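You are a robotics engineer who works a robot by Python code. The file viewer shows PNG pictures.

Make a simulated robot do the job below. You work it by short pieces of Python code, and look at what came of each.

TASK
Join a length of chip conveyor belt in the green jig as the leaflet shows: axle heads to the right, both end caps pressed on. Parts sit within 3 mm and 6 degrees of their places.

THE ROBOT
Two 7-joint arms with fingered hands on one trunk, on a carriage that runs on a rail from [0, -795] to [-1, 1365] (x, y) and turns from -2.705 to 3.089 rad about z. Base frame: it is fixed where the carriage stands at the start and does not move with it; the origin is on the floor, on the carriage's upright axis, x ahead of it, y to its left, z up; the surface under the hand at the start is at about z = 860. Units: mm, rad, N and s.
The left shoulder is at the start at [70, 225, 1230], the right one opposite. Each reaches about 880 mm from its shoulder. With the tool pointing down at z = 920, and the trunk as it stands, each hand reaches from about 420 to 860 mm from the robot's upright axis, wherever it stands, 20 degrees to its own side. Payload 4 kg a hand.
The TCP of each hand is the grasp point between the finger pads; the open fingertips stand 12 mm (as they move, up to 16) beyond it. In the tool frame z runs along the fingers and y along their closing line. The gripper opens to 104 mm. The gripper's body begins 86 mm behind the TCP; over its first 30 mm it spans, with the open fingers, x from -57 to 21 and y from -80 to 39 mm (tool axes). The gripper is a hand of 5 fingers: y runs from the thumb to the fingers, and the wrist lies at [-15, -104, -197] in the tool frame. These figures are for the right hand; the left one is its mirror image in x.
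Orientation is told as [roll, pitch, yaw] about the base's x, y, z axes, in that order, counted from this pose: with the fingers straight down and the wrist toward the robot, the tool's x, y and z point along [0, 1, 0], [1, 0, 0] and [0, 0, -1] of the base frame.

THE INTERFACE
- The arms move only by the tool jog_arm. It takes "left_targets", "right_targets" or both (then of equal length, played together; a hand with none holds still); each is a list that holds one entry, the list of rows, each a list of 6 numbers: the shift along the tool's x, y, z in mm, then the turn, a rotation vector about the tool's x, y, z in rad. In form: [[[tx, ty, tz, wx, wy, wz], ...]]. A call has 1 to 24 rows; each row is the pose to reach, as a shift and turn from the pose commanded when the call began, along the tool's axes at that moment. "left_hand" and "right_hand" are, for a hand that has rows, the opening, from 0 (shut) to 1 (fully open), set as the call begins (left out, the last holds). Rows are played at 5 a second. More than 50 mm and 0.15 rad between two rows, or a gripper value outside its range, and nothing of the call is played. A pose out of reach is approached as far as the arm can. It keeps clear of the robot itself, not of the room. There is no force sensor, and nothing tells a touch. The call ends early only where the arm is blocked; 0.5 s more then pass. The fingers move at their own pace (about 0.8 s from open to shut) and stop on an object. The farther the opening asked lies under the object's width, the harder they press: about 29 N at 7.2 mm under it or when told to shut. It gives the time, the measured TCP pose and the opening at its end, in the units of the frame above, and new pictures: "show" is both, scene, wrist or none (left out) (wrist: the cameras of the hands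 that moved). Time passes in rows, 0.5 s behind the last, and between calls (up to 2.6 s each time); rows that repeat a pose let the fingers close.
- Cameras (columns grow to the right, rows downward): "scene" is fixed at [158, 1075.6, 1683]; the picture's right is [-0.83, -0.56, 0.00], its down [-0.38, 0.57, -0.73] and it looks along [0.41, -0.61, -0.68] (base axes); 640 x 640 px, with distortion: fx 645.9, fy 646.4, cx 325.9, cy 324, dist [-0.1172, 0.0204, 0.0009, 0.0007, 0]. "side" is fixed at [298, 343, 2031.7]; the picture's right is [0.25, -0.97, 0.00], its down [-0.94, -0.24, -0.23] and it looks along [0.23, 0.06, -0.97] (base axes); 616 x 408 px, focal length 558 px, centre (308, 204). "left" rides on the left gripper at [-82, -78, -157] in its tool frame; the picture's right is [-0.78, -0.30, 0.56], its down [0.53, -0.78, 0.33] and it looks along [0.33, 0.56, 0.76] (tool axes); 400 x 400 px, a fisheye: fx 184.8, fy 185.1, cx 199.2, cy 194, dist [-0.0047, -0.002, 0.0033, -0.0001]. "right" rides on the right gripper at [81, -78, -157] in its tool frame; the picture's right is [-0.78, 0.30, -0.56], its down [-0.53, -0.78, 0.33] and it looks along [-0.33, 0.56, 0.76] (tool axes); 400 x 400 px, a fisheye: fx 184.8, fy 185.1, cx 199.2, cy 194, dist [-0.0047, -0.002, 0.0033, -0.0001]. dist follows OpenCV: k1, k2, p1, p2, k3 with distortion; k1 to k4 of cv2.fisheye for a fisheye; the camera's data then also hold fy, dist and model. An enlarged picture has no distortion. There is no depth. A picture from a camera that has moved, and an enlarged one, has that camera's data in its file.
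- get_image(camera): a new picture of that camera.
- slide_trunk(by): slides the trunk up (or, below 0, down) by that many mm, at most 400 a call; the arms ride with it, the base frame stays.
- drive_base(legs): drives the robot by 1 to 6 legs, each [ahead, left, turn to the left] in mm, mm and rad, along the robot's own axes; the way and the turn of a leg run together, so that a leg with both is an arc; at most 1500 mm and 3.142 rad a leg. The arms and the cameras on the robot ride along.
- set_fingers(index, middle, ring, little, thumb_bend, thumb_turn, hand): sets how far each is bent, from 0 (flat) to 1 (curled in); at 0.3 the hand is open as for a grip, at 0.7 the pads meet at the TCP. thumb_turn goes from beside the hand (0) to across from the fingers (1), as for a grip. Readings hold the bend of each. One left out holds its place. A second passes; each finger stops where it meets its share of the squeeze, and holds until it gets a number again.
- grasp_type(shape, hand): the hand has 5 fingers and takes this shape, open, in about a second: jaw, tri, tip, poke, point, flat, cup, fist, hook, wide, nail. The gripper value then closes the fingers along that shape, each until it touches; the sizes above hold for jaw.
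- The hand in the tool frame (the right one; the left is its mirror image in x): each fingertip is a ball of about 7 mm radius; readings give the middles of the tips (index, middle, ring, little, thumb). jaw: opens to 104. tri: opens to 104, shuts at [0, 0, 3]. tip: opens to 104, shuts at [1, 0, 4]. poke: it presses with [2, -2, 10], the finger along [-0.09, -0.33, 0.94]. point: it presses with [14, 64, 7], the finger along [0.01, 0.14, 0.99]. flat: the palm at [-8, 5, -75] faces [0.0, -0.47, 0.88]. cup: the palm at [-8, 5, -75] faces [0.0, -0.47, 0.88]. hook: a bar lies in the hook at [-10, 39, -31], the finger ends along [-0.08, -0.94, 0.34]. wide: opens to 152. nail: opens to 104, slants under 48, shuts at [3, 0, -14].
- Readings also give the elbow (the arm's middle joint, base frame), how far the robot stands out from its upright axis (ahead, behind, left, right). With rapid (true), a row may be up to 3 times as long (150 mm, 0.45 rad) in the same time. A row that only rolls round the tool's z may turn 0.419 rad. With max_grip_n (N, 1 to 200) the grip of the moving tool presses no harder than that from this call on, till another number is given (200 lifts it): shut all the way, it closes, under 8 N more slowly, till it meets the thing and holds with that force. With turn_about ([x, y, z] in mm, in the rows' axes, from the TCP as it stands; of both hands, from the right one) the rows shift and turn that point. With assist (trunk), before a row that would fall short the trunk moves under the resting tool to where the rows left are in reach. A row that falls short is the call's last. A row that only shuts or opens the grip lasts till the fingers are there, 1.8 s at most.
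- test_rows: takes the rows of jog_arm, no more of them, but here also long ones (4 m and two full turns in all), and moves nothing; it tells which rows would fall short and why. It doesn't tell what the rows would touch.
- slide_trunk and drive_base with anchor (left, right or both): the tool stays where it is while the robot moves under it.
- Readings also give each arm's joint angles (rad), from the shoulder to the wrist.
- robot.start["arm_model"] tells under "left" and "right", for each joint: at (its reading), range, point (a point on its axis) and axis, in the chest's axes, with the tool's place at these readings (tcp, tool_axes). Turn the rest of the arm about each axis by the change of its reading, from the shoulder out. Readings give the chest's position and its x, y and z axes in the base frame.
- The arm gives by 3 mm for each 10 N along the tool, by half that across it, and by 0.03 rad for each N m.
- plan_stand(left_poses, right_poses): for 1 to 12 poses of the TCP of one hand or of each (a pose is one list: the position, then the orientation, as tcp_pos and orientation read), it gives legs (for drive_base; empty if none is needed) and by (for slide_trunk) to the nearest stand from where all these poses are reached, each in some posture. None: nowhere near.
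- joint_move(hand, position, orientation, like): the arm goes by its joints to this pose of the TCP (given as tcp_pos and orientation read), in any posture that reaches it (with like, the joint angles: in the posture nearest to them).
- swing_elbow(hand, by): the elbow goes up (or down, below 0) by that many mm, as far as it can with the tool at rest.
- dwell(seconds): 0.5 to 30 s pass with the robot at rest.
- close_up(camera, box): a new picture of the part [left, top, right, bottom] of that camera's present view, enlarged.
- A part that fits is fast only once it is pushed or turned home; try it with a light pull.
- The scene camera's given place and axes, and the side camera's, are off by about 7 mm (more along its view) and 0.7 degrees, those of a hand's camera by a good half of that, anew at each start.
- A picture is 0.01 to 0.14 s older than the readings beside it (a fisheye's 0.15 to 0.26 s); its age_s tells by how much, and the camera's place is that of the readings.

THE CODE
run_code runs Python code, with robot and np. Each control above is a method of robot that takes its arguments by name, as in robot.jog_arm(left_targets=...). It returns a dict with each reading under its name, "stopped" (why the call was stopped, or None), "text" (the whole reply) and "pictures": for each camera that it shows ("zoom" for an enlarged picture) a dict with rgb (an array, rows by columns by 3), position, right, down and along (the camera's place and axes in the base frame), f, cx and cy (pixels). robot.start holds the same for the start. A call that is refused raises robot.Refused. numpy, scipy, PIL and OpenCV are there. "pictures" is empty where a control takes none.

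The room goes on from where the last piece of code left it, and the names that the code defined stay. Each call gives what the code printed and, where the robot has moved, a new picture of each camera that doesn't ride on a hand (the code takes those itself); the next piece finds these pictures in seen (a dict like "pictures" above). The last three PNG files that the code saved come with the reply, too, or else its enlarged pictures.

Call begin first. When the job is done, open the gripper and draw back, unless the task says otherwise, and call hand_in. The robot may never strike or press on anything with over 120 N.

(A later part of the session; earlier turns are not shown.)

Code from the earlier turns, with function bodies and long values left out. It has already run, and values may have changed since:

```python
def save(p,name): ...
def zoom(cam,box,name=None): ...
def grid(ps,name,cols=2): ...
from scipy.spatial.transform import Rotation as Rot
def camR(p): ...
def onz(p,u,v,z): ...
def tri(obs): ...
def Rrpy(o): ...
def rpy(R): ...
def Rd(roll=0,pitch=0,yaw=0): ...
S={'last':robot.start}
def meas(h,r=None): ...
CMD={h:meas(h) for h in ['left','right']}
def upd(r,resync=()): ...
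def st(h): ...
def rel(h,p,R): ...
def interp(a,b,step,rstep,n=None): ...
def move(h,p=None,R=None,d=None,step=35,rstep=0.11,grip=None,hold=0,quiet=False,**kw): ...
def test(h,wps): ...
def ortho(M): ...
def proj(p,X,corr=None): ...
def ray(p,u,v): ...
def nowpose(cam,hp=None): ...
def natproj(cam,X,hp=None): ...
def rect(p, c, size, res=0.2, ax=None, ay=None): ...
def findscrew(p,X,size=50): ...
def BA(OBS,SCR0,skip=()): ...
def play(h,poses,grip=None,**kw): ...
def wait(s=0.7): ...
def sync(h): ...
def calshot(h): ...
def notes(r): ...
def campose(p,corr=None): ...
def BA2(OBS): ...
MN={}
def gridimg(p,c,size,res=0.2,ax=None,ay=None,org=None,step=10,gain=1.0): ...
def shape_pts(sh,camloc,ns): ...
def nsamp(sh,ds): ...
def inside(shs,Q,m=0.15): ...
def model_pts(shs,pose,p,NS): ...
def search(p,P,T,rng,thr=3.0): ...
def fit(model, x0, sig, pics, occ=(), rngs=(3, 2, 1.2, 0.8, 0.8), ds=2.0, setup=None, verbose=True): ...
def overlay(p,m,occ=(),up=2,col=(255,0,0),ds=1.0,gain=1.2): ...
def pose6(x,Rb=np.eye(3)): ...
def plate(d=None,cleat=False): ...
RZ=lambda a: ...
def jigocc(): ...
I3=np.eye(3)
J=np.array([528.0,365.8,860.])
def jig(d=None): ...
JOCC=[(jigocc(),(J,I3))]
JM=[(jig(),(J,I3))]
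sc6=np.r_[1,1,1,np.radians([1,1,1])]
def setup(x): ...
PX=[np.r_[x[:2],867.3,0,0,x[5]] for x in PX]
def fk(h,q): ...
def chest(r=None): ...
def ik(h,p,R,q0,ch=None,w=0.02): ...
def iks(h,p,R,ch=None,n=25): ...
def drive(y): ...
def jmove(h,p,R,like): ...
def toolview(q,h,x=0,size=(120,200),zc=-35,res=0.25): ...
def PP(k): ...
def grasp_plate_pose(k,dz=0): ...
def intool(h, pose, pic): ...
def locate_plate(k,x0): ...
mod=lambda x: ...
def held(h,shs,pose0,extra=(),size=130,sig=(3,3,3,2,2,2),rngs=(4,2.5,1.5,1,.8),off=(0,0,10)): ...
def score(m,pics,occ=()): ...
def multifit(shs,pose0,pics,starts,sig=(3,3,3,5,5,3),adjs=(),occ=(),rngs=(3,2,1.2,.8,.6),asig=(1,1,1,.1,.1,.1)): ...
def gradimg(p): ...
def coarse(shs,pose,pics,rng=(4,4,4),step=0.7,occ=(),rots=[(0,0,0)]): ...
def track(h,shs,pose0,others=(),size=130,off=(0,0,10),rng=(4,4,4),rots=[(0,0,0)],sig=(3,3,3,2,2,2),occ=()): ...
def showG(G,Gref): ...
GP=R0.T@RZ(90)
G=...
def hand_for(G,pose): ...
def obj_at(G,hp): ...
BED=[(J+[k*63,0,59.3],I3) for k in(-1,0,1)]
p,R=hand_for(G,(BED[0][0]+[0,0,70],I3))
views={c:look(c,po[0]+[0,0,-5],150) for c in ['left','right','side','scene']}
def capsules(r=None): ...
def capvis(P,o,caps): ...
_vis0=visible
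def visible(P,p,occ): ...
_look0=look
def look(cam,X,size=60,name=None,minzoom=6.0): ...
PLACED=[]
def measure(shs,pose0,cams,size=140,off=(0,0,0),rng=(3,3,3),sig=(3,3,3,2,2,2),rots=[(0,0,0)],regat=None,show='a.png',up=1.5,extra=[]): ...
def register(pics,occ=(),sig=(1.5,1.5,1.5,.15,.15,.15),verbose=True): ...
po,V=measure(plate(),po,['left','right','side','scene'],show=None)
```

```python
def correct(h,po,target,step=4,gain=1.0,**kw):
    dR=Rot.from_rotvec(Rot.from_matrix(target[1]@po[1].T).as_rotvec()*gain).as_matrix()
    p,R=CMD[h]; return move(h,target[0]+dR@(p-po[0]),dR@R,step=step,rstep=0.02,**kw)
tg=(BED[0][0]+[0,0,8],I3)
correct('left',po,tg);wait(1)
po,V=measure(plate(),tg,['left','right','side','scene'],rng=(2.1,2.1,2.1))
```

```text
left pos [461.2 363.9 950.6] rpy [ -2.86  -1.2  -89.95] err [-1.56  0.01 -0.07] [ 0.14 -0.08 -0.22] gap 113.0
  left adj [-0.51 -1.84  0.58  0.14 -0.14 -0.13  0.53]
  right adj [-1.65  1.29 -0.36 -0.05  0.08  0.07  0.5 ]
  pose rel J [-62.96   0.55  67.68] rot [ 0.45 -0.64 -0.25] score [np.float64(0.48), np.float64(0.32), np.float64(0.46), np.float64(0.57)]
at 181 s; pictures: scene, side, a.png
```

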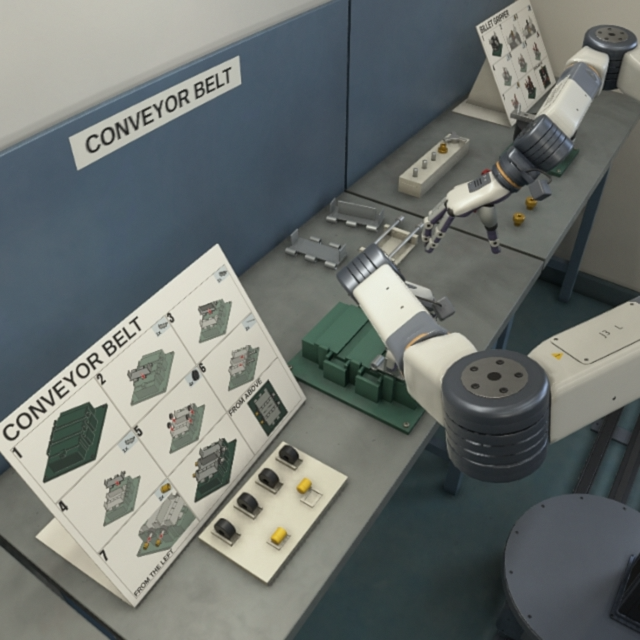

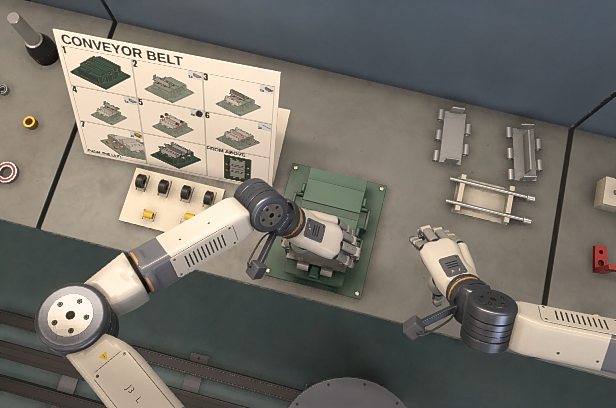

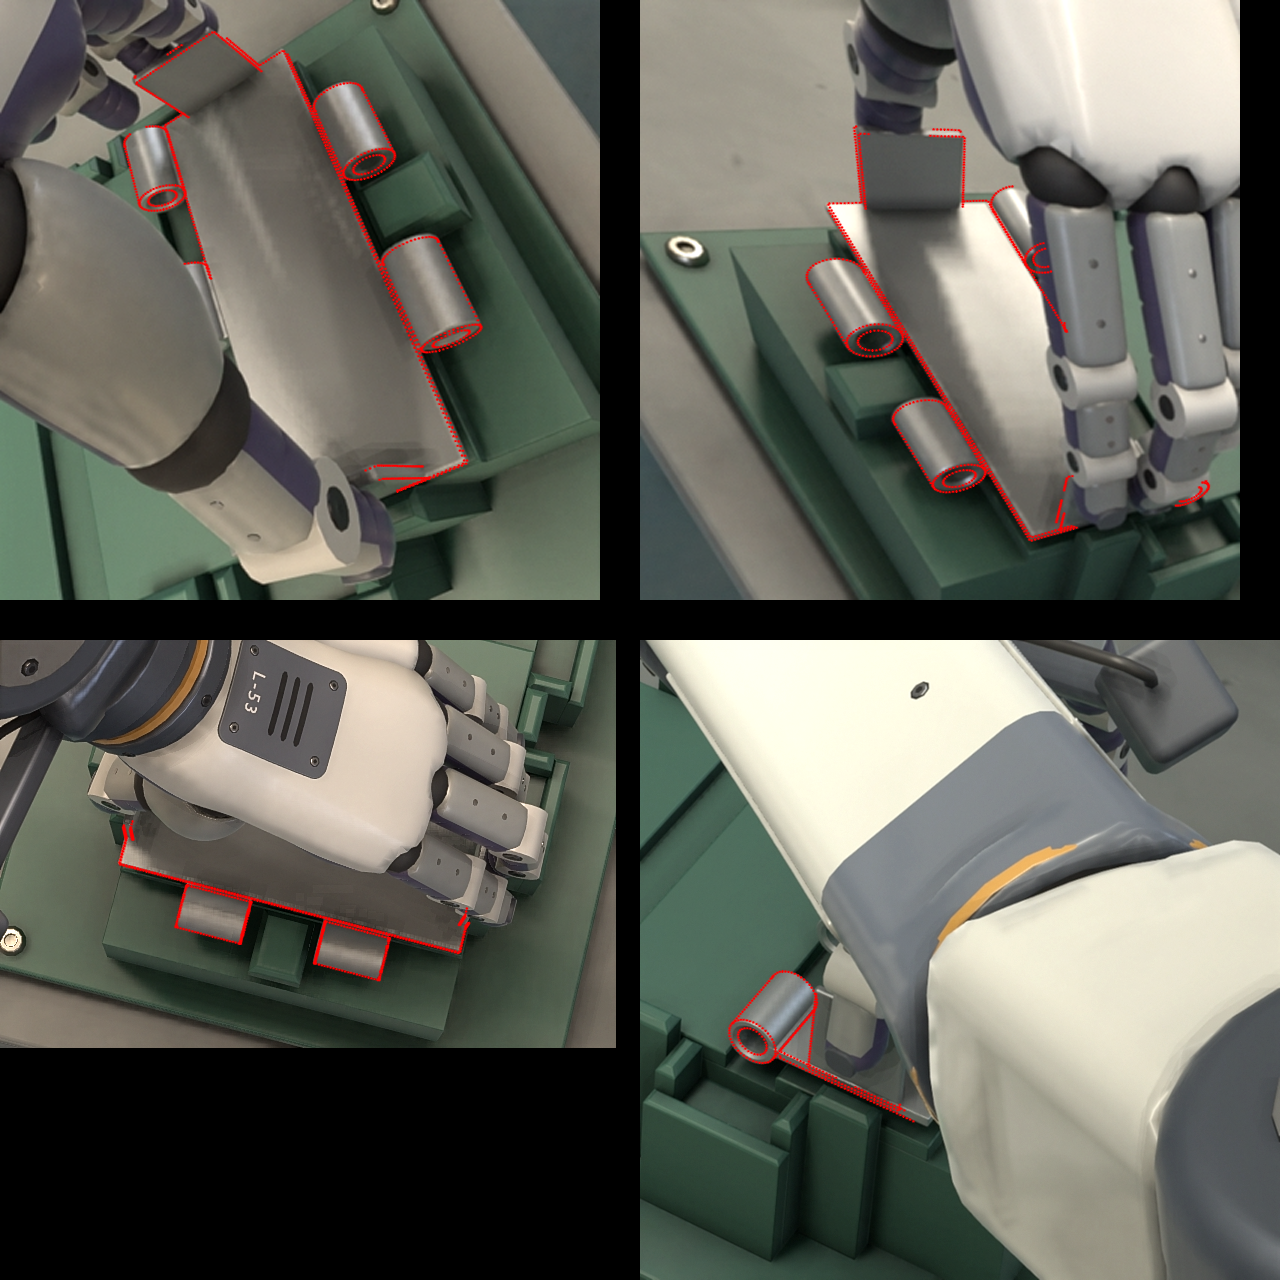

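```python
correct('left',po,(BED[0][0]+[0,0,6],I3),step=2)
move('left',d=[0,0,-6.5],step=1);wait(1)
po,V=measure(plate(),BED[0],['left','right','side','scene'],rng=(2.1,2.1,2.1))
```

```text
left pos [462.5 364.  950.3] rpy [ -3.44  -1.72 -89.27] err [-0.49  0.49  1.97] [ 0.07 -0.15  0.2 ] gap 113.0
left pos [463.8 363.3 943.3] rpy [ -3.44  -1.43 -89.44] err [ 0.81 -0.21  1.47] [ 0.36 -0.15  0.03] gap 114.1
  left adj [ 0.22 -1.97  0.07  0.12 -0.2  -0.06  0.54]
  right adj [-0.88  0.85  0.31 -0.12  0.05 -0.08  0.53]
  pose rel J [-62.42  -0.5   60.59] rot [ 0.24 -0.41  0.44] score [np.float64(0.51), np.float64(0.39), np.float64(0.5), np.float64(0.54)]
at 184 s; pictures: scene, side, a.png
```

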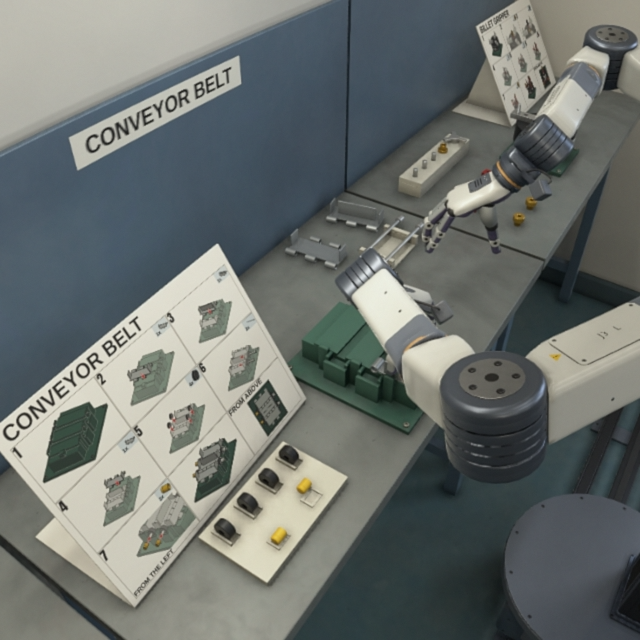

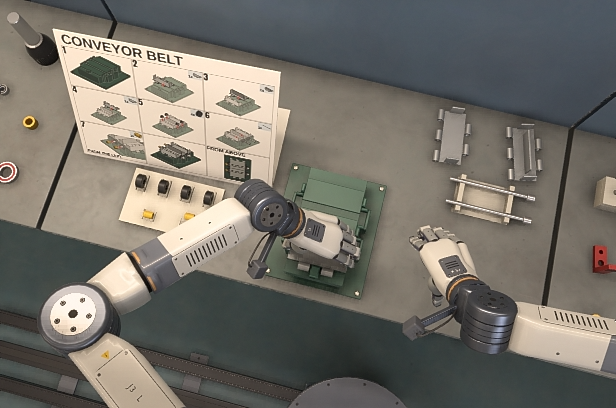

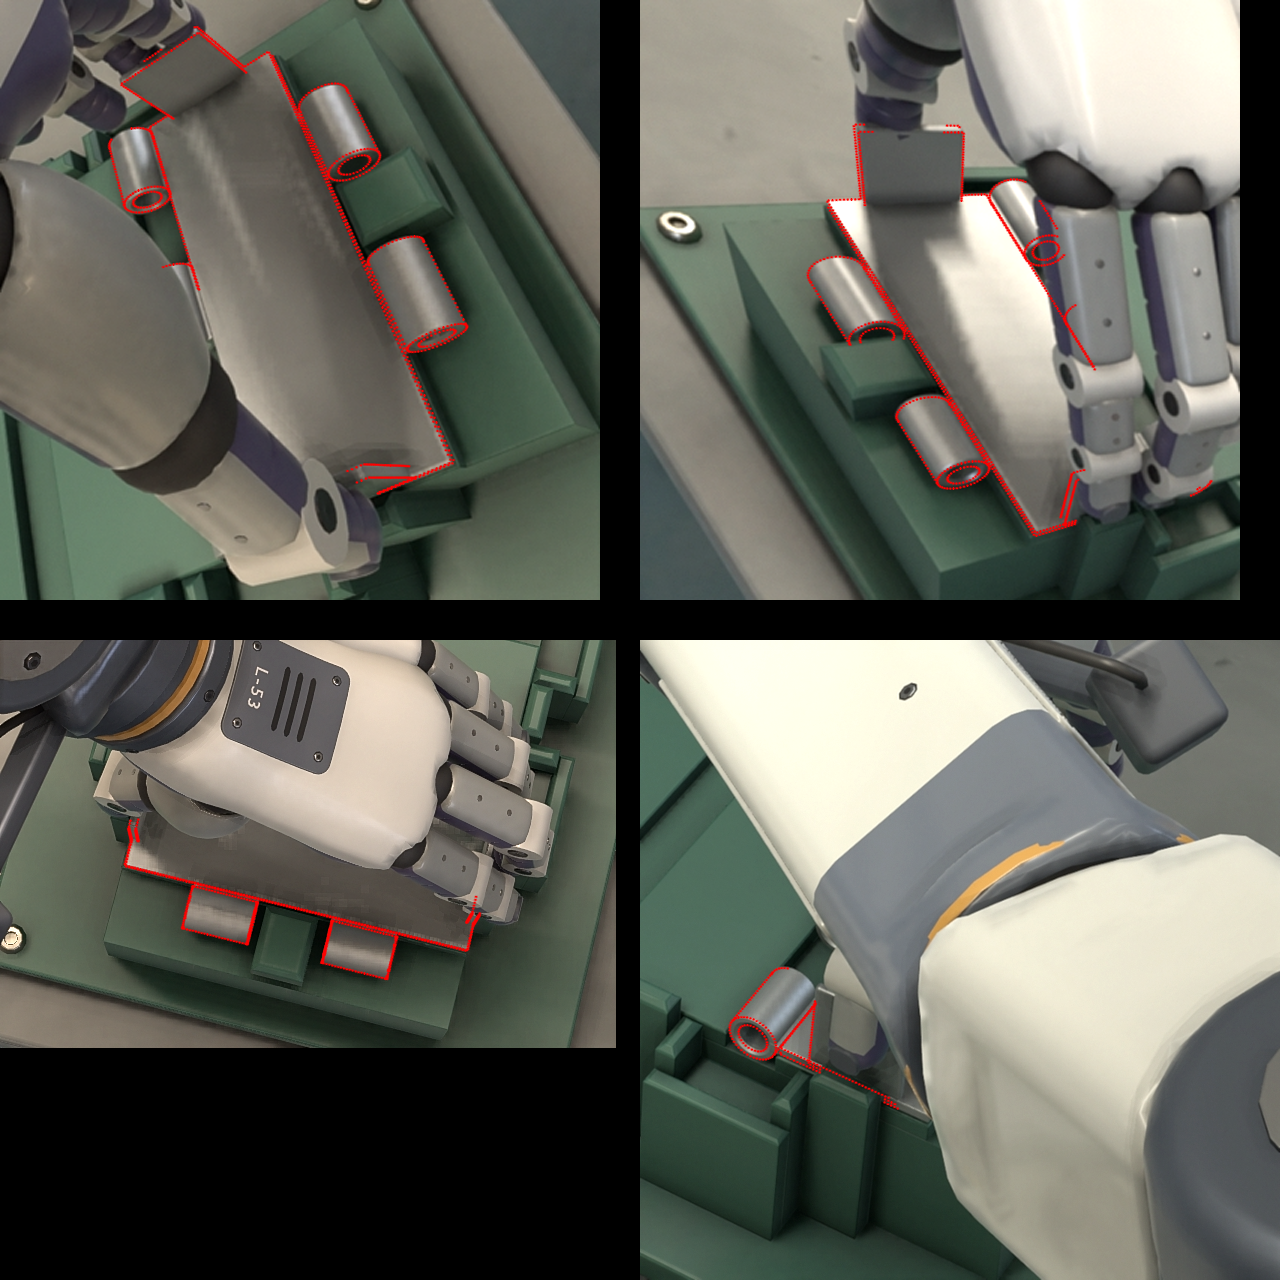

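```python
correct('left',po,(BED[0][0],I3),step=0.7);wait(.7)
po,V=measure(plate(),BED[0],['left','right','side','scene'],rng=(1.4,1.4,1.4),show=None)
move('left',grip=0.89,hold=5); move('left',d=[0,0,40],step=6); move('left',d=[0,0,60],step=25)
move('left',[600,330,1120],Rd(0,0,-10)); wait(1)
po,V=measure(plate(),BED[0],['left','right','side','scene'],rng=(1.4,1.4,1.4))
```

```text
left pos [463.5 363.3 943.1] rpy [ -3.84  -1.6  -89.9 ] err [ 0.95 -0.81  2.53] [ 0.42 -0.17 -0.  ] gap 114.2
  left adj [-1.61 -0.82  0.13  0.23 -0.11 -0.11  0.56]
  right adj [-0.76  0.72 -0.1  -0.08  0.04 -0.02  0.52]
  pose rel J [-62.41  -0.45  60.55] rot [ 0.21 -0.59  0.46] score [np.float64(0.52), np.float64(0.4), np.float64(0.5), np.float64(0.53)]
left pos [462.3 363.8 940.2] rpy [ -4.13  -1.83 -90.01] err [-0.25 -0.31 -0.37] [ 0.19  0.12 -0.13] gap 135.4
left pos [460.8 363.6 982.7] rpy [ -4.13  -1.83 -90.01] err [-1.75 -0.51  2.13] [ 0.19  0.12 -0.13] gap 135.4
left pos [ 463.1  364.5 1040.4] rpy [ -4.13  -1.83 -90.01] err [ 0.55  0.39 -0.17] [ 0.19  0.12 -0.13] gap 135.4
left pos [ 599.9  331.4 1120.3] rpy [-0.29 -0.11 -9.8 ] err [-0.1  1.4  0.3] [-0.3  -0.06  0.2 ] gap 135.4
  left adj [-0.11  2.58  0.62 -0.28 -0.15 -0.09  0.6 ]
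  right adj [-1.13  1.08  0.14 -0.11  0.04 -0.15  0.52]
  pose rel J [-62.41  -0.53  60.87] rot [0.02 0.32 0.36] score [np.float64(0.48), np.float64(0.47), np.float64(0.58), np.float64(0.56)]
at 196 s; pictures: scene, side, a.png
```

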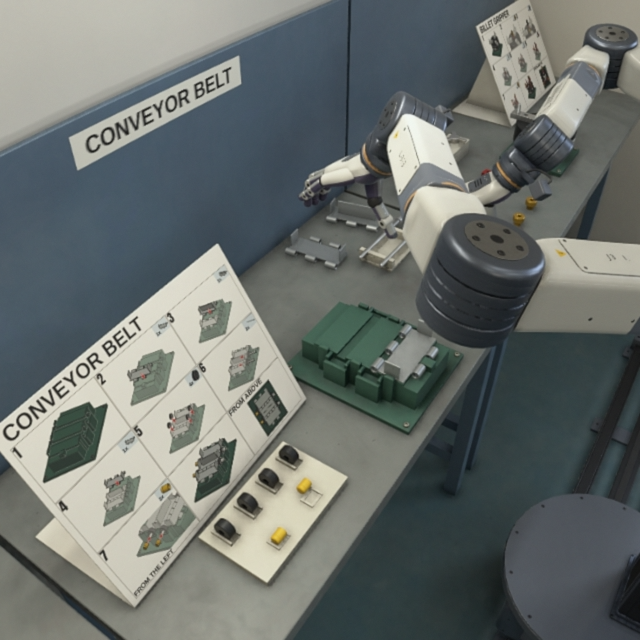

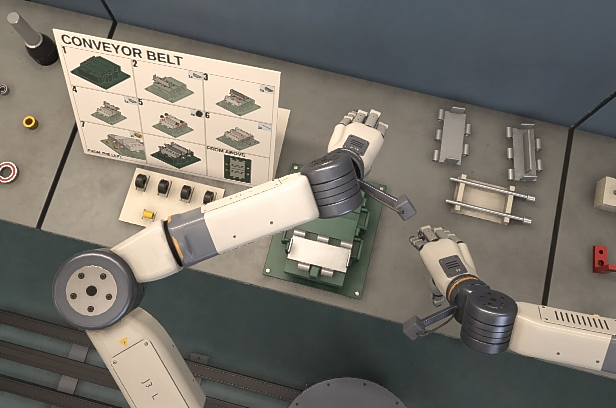

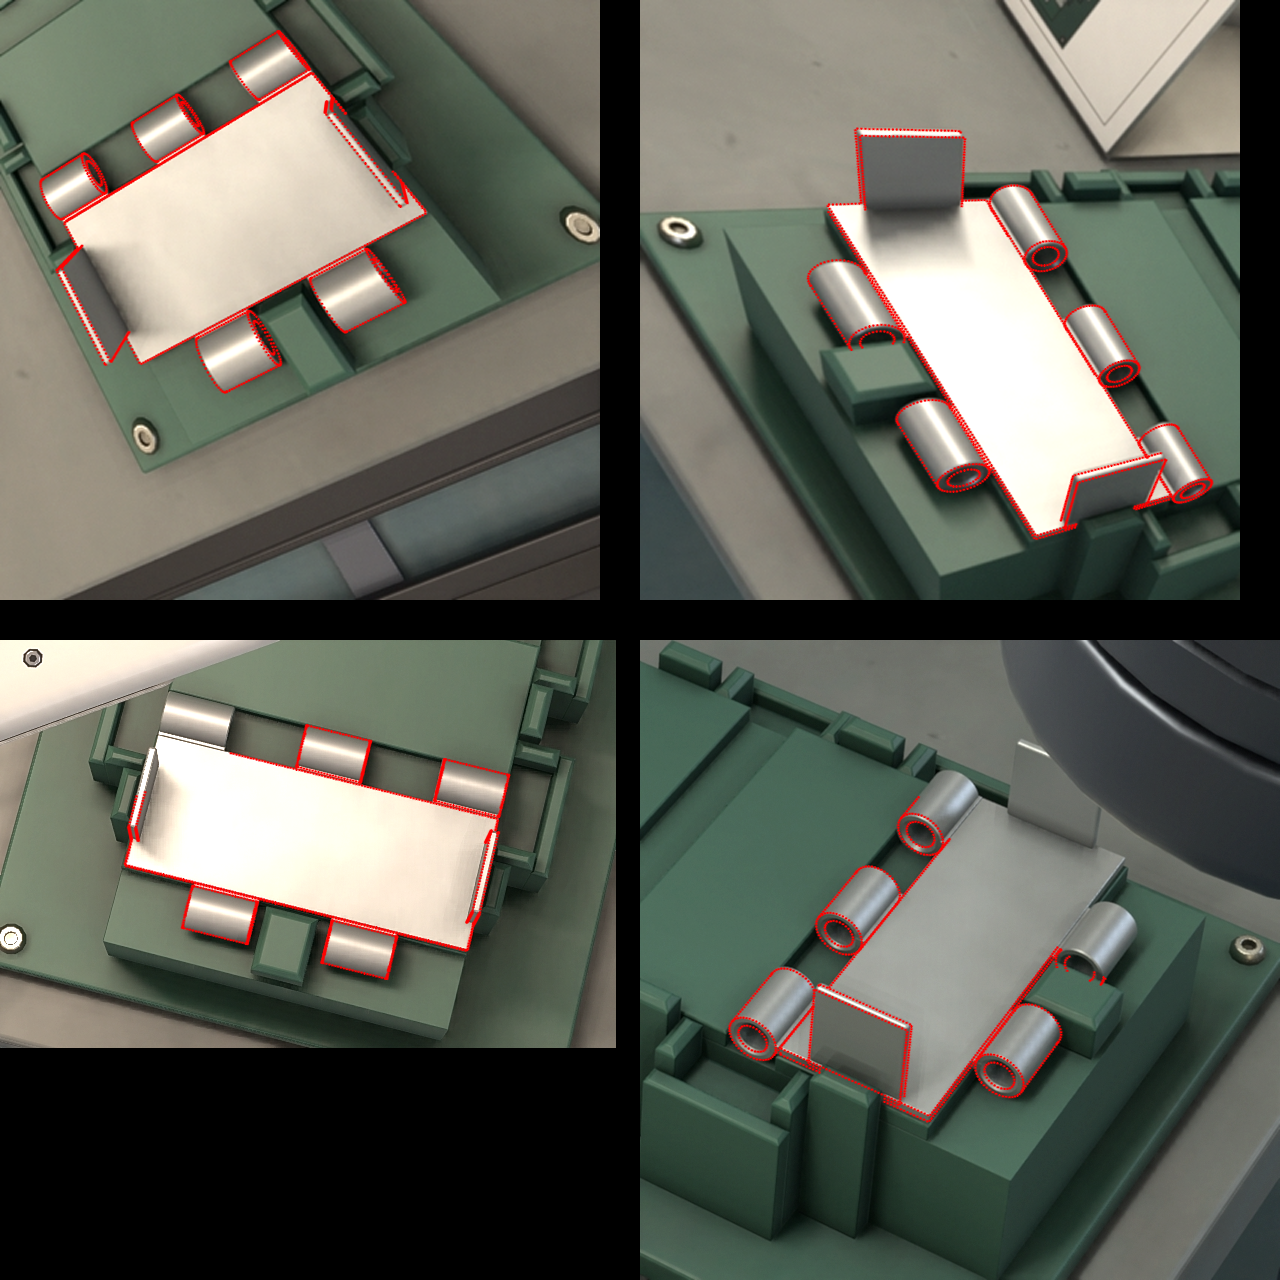

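```python
BED=[(J+[k*63,0,60.5],I3) for k in(-1,0,1)]
PLACED=[(plate(),po)]; PO1=po
move('right',[430,60,1160],Rd(0,0,10)); move('left',[520,380,1150],Rd(0,0,0))
upd(robot.drive_base(legs=[[0,-140,0],[0,0,-0.35]]));wait(1);sync('left');sync('right');print(S['last']['text'])
q=locate_plate(2,PX[2])
p,R=grasp_plate_pose(2,-1.5)
test('left',[(p+[-60,0,200],R),(p+[0,0,80],R),(p,R),(p+[0,0,100],R),(J+[0,0,160],Rd(0,0,-90)),(J+[0,0,80],Rd(0,0,-90))])
CL=[1.5,45,32]
mod=lambda x:[([('b',(x[0],0,x[3]/2),(x[1],x[2],x[3]/2))],PP(2))]
qs=look('scene',PP(2)[0]+[0,0,10],60)
grid([qs,q],'a.png')
```

```text
right pos [ 428.3   61.2 1159.8] rpy [ 0.11  0.11 10.31] err [-1.7  1.2 -0.2] [0.09 0.13 0.31] gap 103.6
left pos [ 520.6  381.6 1151.1] rpy [ 0.06 -0.23 -0.11] err [0.6 1.6 1.1] [ 0.06 -0.23 -0.11] gap 135.4
clock: 202.2
left_tcp_pos: [568.1, 43.8, 1150.6]
left_orientation: [0.002, -0.001, -0.356]
left_finger_gap: 135.4
left_shape: wide
left_bend: [0.21, 0.21, 0.2, 0.1, 0.0, 1.0]
left_fingertips: [[-6.2, 74.0, -7.2], [10.9, 74.7, -6.2], [26.9, 74.9, -9.7], [42.6, 71.3, -29.2], [-0.1, -74.3, -8.4]]
left_joint angles: [2.037, 1.066, -1.768, 2.105, 1.306, -1.314, 1.08]
left_elbow: [399.3, 406.7, 1319.1]
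right_tcp_pos: [372.1, -225.9, 1159.9]
right_orientation: [0.002, -0.001, -0.178]
right_finger_gap: 103.6
right_shape: jaw
right_bend: [0.3, 0.3, 0.3, 0.3, 0.3, 0.97]
right_fingertips: [[6.3, 57.4, 3.3], [-10.8, 58.3, 4.2], [-28.2, 60.1, 0.2], [-43.7, 56.4, -19.2], [-0.3, -59.6, 1.9]]
right_joint angles: [1.986, 0.738, -1.569, 2.311, -1.791, 1.464, -1.712]
right_elbow: [137.5, -513.0, 1349.6]
trunk travel left (down, up): [-737.0, 203.0]
robot x, y, heading: [2.8, 4.7, -0.358]
stands out: [609.0, 672.0, 1525.0, 999.0]
chest position: [-0.3, 5.5, 1241.0]
chest axes: [[0.9366, -0.3503, 0.0], [0.3503, 0.9366, 0.0], [0.0, 0.0, 1.0]]
fit n 694 of 739 med 0.206 x [797.77 -14.37 867.3    0.     0.    12.  ] sd [0.05 0.03 0.   0.   0.   0.05]
every row is in reach
left fingertips at the last pose, as now bent (base frame): [[523.0, 292.0, 948.0], [540.0, 291.0, 947.0], [556.0, 291.0, 951.0], [572.0, 295.0, 971.0], [530.0, 441.0, 949.0]]
at 202 s; pictures: scene, side, a.png
```

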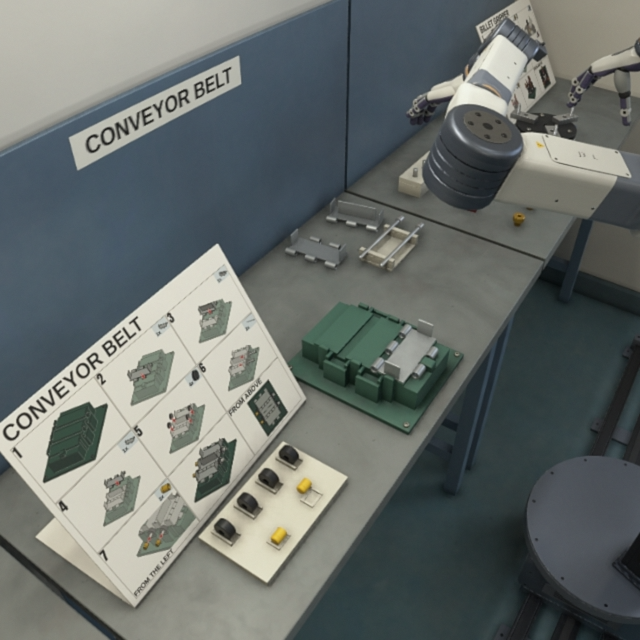

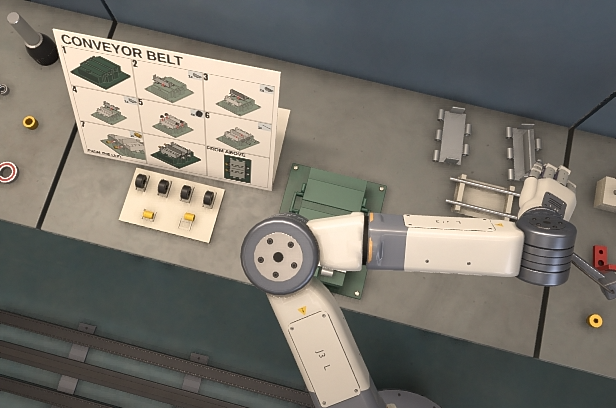

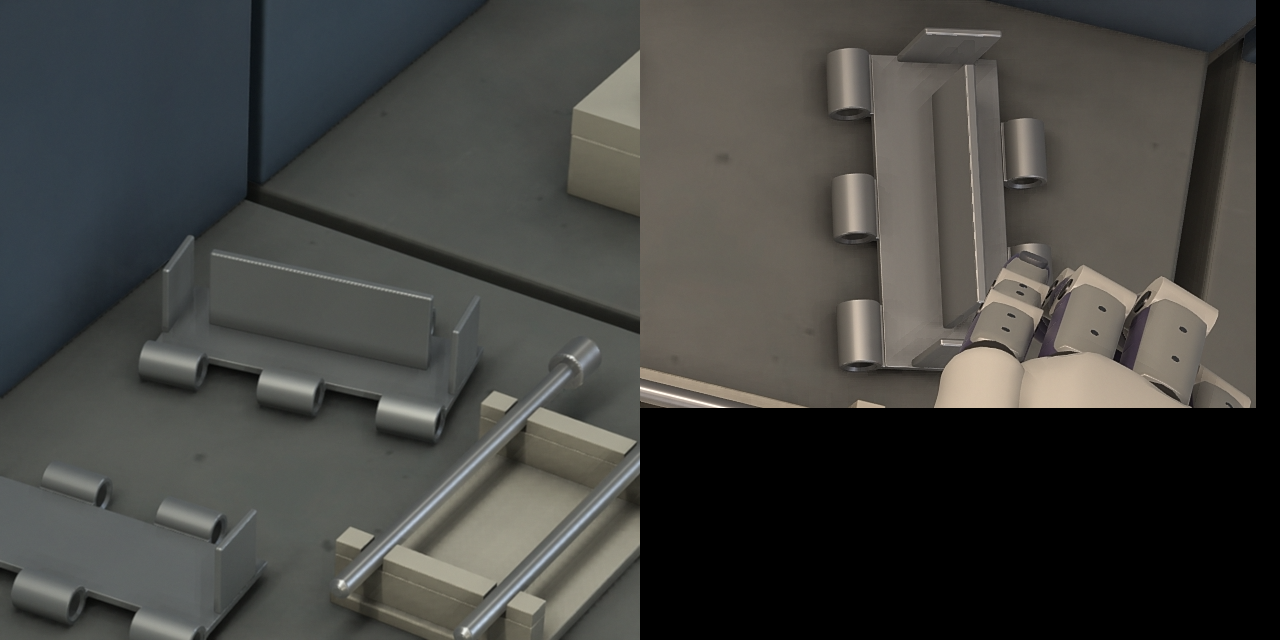

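```python
print('wall',onz(q,430,14,860),onz(q,565,52,860),onz(qs,0,398,860),onz(qs,246,201,860))
CL=[1.3,47,31]
p,R=grasp_plate_pose(2,-1.5); p=p-R[:,1]*2.5
move('left',p+[-50,0,150],R,grip=0.86); move('left',p+[-10,0,36],R,step=20); wait(1)
po,G,q=track('left',plate(cleat=True),PP(2),sig=(3,3,3,.3,.3,1));showG(G,GP);print(S['last']['left_fingertips'])
grid([overlay(q,[(plate(cleat=True),po)],up=1.5),look('scene',p+[0,0,20],150),look('side',p+[30,0,20],150)],'a.png')
```

```text
wall [889.97 -50.76 860.  ] [ 887.46 -101.68  860.  ] [886.16  74.18 860.  ] [884.37 -99.93 860.  ]
left pos [ 746.1  -17.4 1031.2] rpy [-0.06  0.29 11.92] err [ 0.26 -0.07 -1.3 ] [-0.12  0.27 -0.08] gap 131.1
left pos [787.2 -19.8 919.9] rpy [-0.06  0.29 11.92] err [ 1.36 -2.47  1.4 ] [-0.12  0.27 -0.08] gap 131.1
G [ 2.91 10.32 51.41] rot [-0.32 -1.41 -0.11]
[[-6.1, 71.7, -5.8], [11.5, 72.7, -4.6], [27.5, 73.2, -8.0], [43.1, 70.5, -29.3], [-0.5, -72.2, -6.4]]
at 207 s; pictures: scene, side, a.png
```

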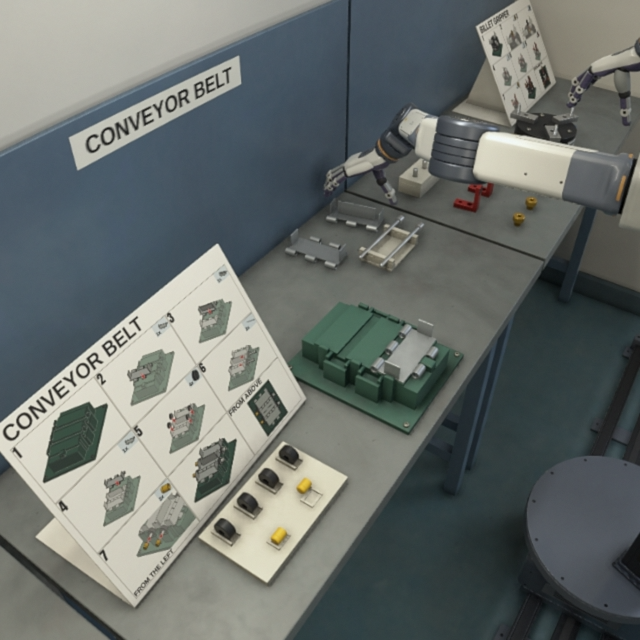

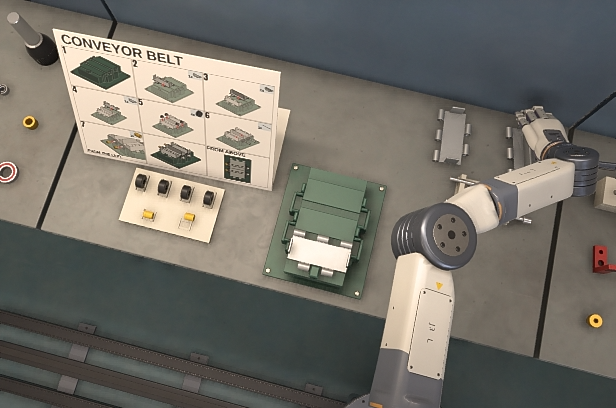

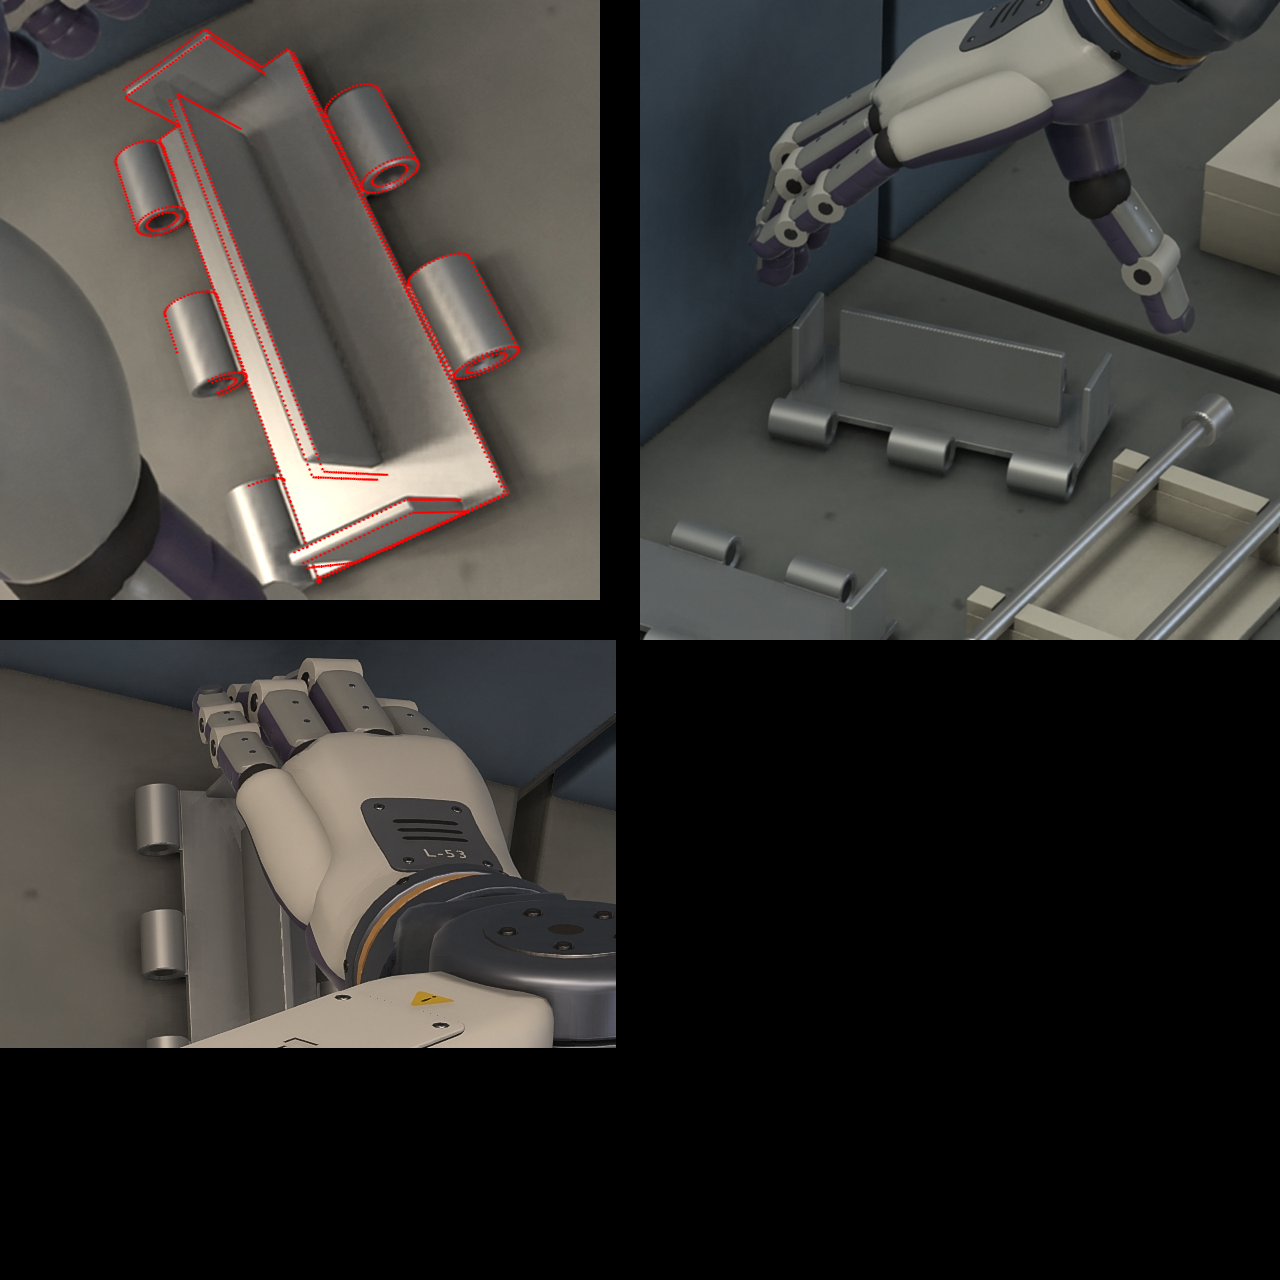

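```python
CL=[1.3,45,31]
R=CMD['left'][1]
move('left',d=R@[0.4,8.8,8],step=4); move('left',d=[0,0,-27.9],step=5); wait(.7)
po,G,q=track('left',plate(cleat=True),PP(2),sig=(3,3,3,.3,.3,1));showG(G,GP)
if abs(G[0][1]-1.5)<3 and abs(G[0][0]-2.5)<2.5 and abs(G[0][2]-15.5)<3:
    move('left',grip=0.72,hold=6,max_grip_n=18); print(S['last']['left_fingertips'])
    move('left',d=[-3,0,25],step=5); wait(3); print(S['last']['left_fingertips'])
    po,G,q=track('left',plate(cleat=True),obj_at((np.array([3,0,19.]),GP),meas('left')),rng=(4,4,5));showG(G,GP)
grid([overlay(q,[(plate(cleat=True),po)],up=1.5),overlay(look('scene',po[0],150),[(plate(cleat=True),po)],up=1)],'a.png')
```

```text
left pos [795.2 -16.1 911. ] rpy [-0.06  0.23 11.92] err [ 0.83 -0.99  0.5 ] [-0.1   0.21 -0.08] gap 131.1
left pos [796.9 -14.5 884.8] rpy [ 0.06  0.23 11.92] err [2.53 0.61 2.2 ] [ 0.01  0.24 -0.08] gap 131.1
G [ 0.1   0.7  15.82] rot [ 0.25 -0.25 -0.2 ]
left pos [794.5 -15.7 886.2] rpy [-0.17  0.29 11.92] err [ 0.13 -0.59  3.6 ] [-0.23  0.24 -0.08] gap 114.2
[[-6.0, 68.5, -1.0], [10.9, 65.9, -0.7], [27.5, 58.6, -0.1], [43.1, 56.0, -18.8], [-0.4, -64.6, -0.5]]
left pos [792.8 -15.9 909.2] rpy [-0.06  0.29 11.92] err [ 1.43 -0.79  1.6 ] [-0.12  0.27 -0.08] gap 114.8
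[[-6.7, 67.5, -2.1], [11.0, 66.3, 1.0], [27.5, 58.6, -0.1], [43.1, 56.0, -18.8], [0.0, -64.8, -1.0]]
G [ 0.01  0.48 17.16] rot [ 0.56 -0.04 -0.34]
at 218 s; pictures: scene, side, a.png
```

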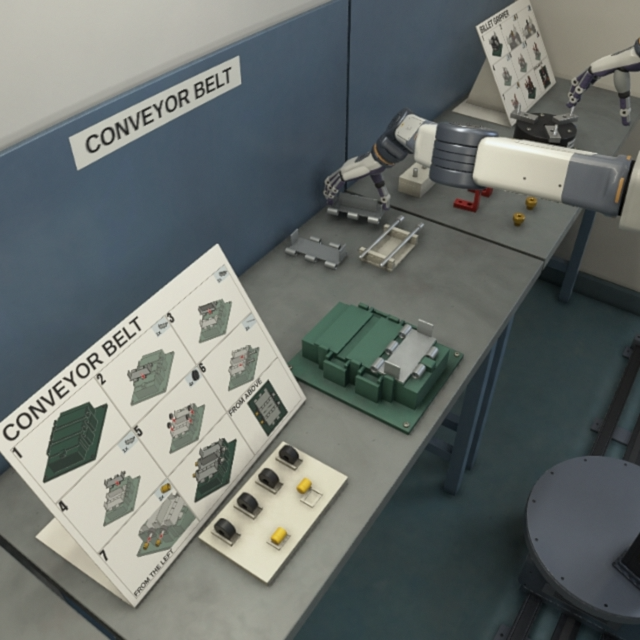

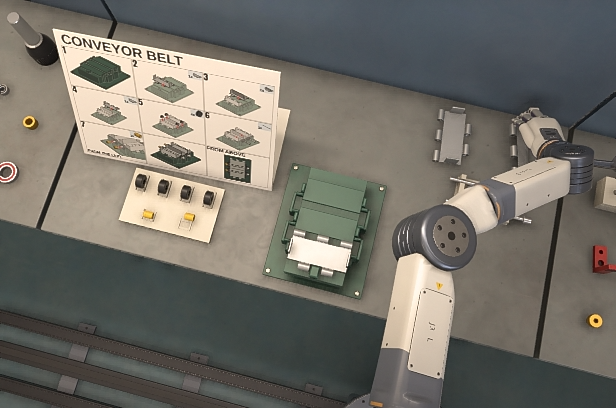

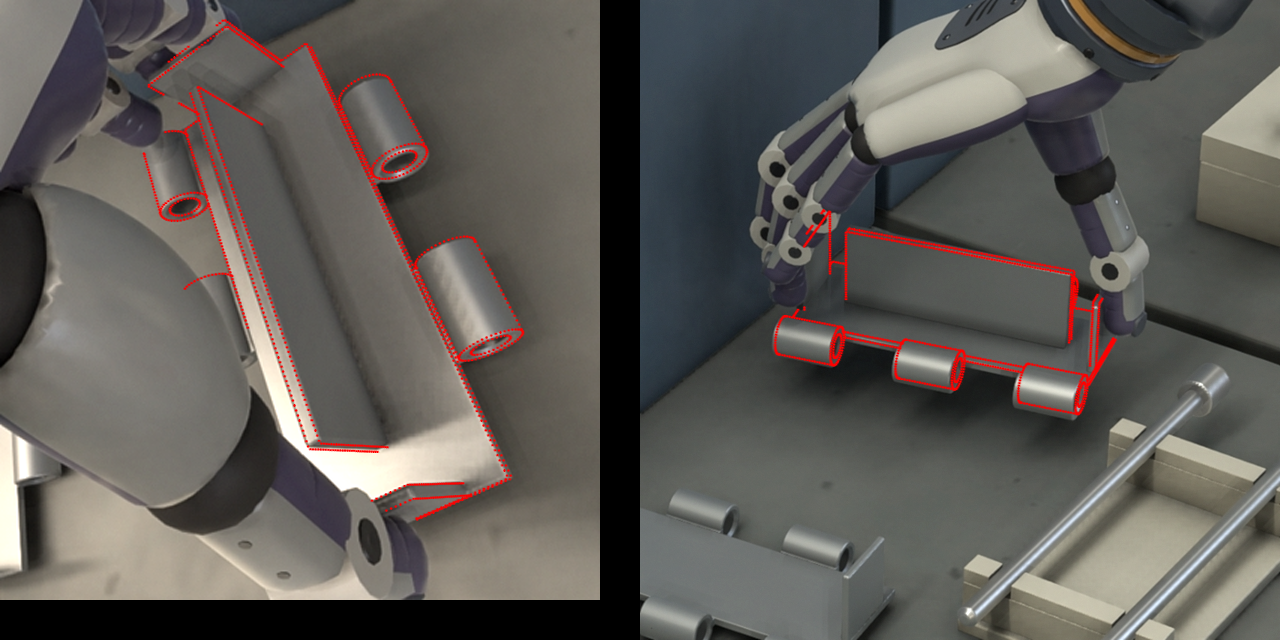

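```python
move('left',d=[-15,0,50],step=12); move('left',d=[-45,0,70],step=20)
p,R=hand_for(G,(BED[1][0]+[0,0,90],I3))
move('left',p,R,step=25,rstep=0.08)
move('right',[490,170,1020],Rd(0,0,30))
move('left',d=[0,0,-65],step=10); wait(1)
po,G,q=track('left',plate(cleat=True),obj_at(G,meas('left')));showG(G,GP)
po,V=measure(plate(cleat=True),po,['left','right','side','scene'])
```

```text
left pos [778.1 -15.9 958. ] rpy [-0.06  0.29 11.92] err [ 1.73 -0.79  0.4 ] [-0.12  0.27 -0.08] gap 114.3
left pos [ 732.6  -14.7 1028.8] rpy [-0.06  0.29 11.92] err [1.23 0.41 1.2 ] [-0.12  0.27 -0.08] gap 113.8
left pos [ 529.8  366.8 1030.4] rpy [  0.11  -0.8  -90.7 ] err [1.82 0.35 2.75] [-0.24 -0.07 -0.35] gap 115.4
right pos [ 489.9  170.8 1019. ] rpy [-0.    0.11 30.08] err [-0.1  0.8 -1. ] [-0.06  0.1   0.08] gap 103.6
left pos [528.4 366.  963.6] rpy [  0.    -0.8  -90.81] err [ 0.42 -0.45  0.95] [-0.24  0.05 -0.47] gap 114.7
G [ 0.25 -1.06 18.83] rot [ 1.3   1.89 -0.35]
  left adj [-1.04 -0.97  0.02 -0.01 -0.19 -0.08  0.5 ]
  right adj [-0.81  1.98  0.04 -0.06 -0.02 -0.01  0.45]
  pose rel J [ 1.51  0.78 84.11] rot [-0.13 -2.08 -0.51] score [np.float64(0.43), np.float64(0.35), np.float64(0.45), np.float64(0.48)]
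at 233 s; pictures: scene, side, a.png
```

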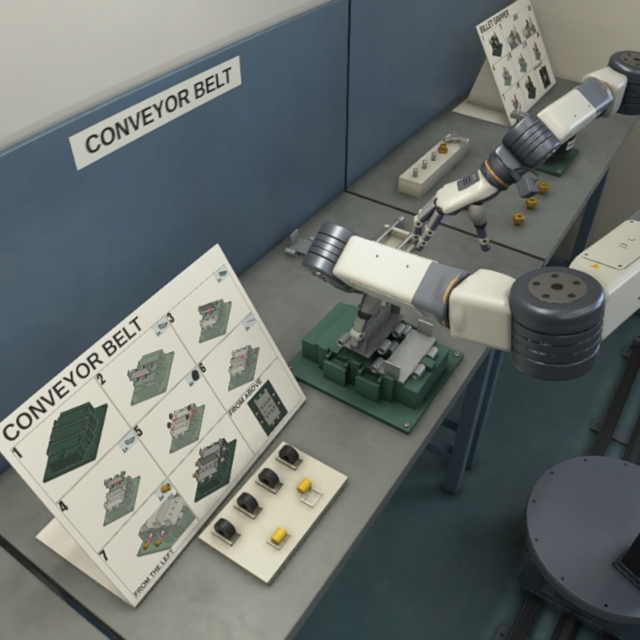

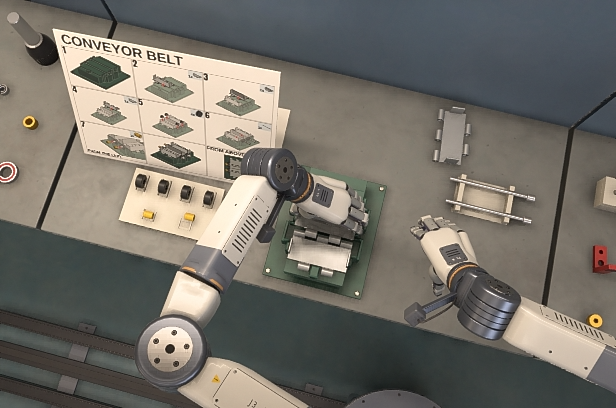

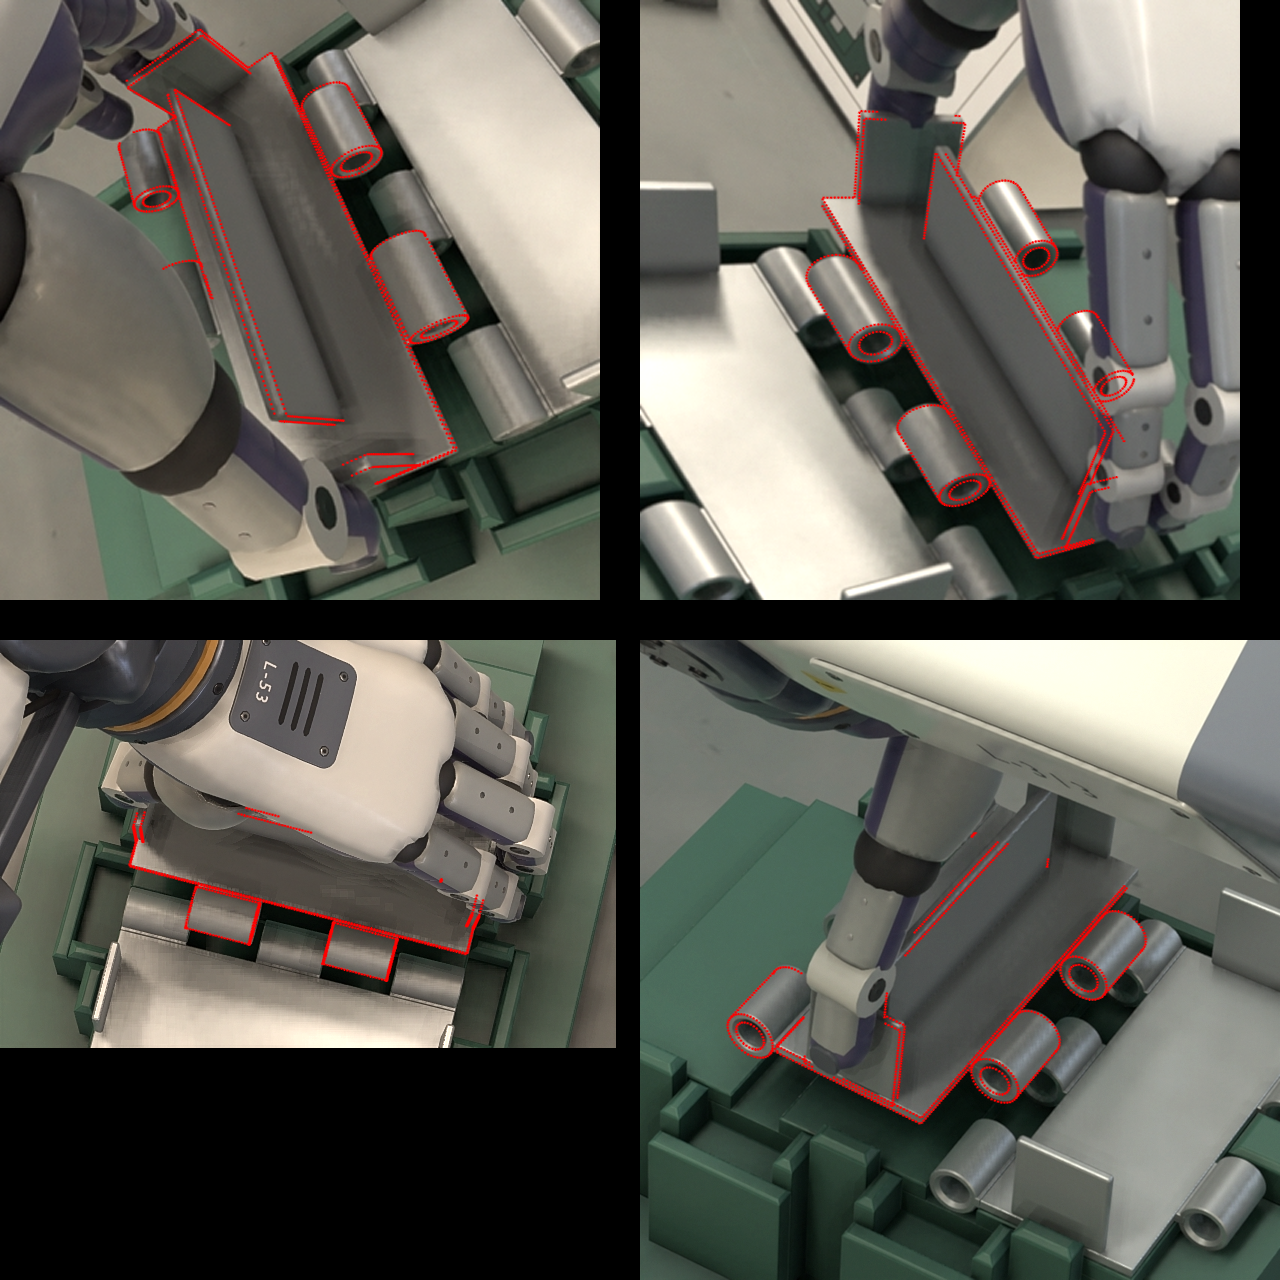

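```python
T2=(J+[0.4,-0.4,60.5],RZ(0.2)); PC=plate(cleat=True)
def up(T,dz): return (T[0]+[0,0,dz],T[1])
correct('left',po,up(T2,16),step=2);wait(1)
po,V=measure(PC,up(T2,16),['left','right','side','scene'],rng=(2.1,2.1,2.1),show=None)
correct('left',po,up(T2,15),step=1);wait(1)
po,V=measure(PC,up(T2,15),['left','right','side','scene'],rng=(2.1,2.1,2.1))
```

```text
left pos [530.5 366.9 955.9] rpy [ -1.83  -0.29 -89.95] err [2.95 1.68 0.82] [ 0.14 -0.21 -0.34] gap 114.6
  left adj [-2.28 -0.85  0.69 -0.02 -0.13  0.03  0.5 ]
  right adj [-0.6   1.9   0.14 -0.07 -0.    0.    0.43]
  pose rel J [ 1.69  0.31 76.8 ] rot [ 0.29 -0.78 -0.34] score [np.float64(0.4), np.float64(0.36), np.float64(0.42), np.float64(0.48)]
left pos [529.5 363.5 954.7] rpy [ -2.92  -0.86 -89.32] err [ 2.99 -1.08  0.88] [-0.15  0.1  -0.26] gap 114.5
  left adj [-0.8  -1.22  0.38 -0.04 -0.13 -0.02  0.54]
  right adj [-0.62  2.01  0.11 -0.08  0.    0.    0.43]
  pose rel J [ 0.55 -1.24 74.72] rot [-0.34  0.34  0.67] score [np.float64(0.42), np.float64(0.4), np.float64(0.47), np.float64(0.49)]
at 237 s; pictures: scene, side, a.png
```

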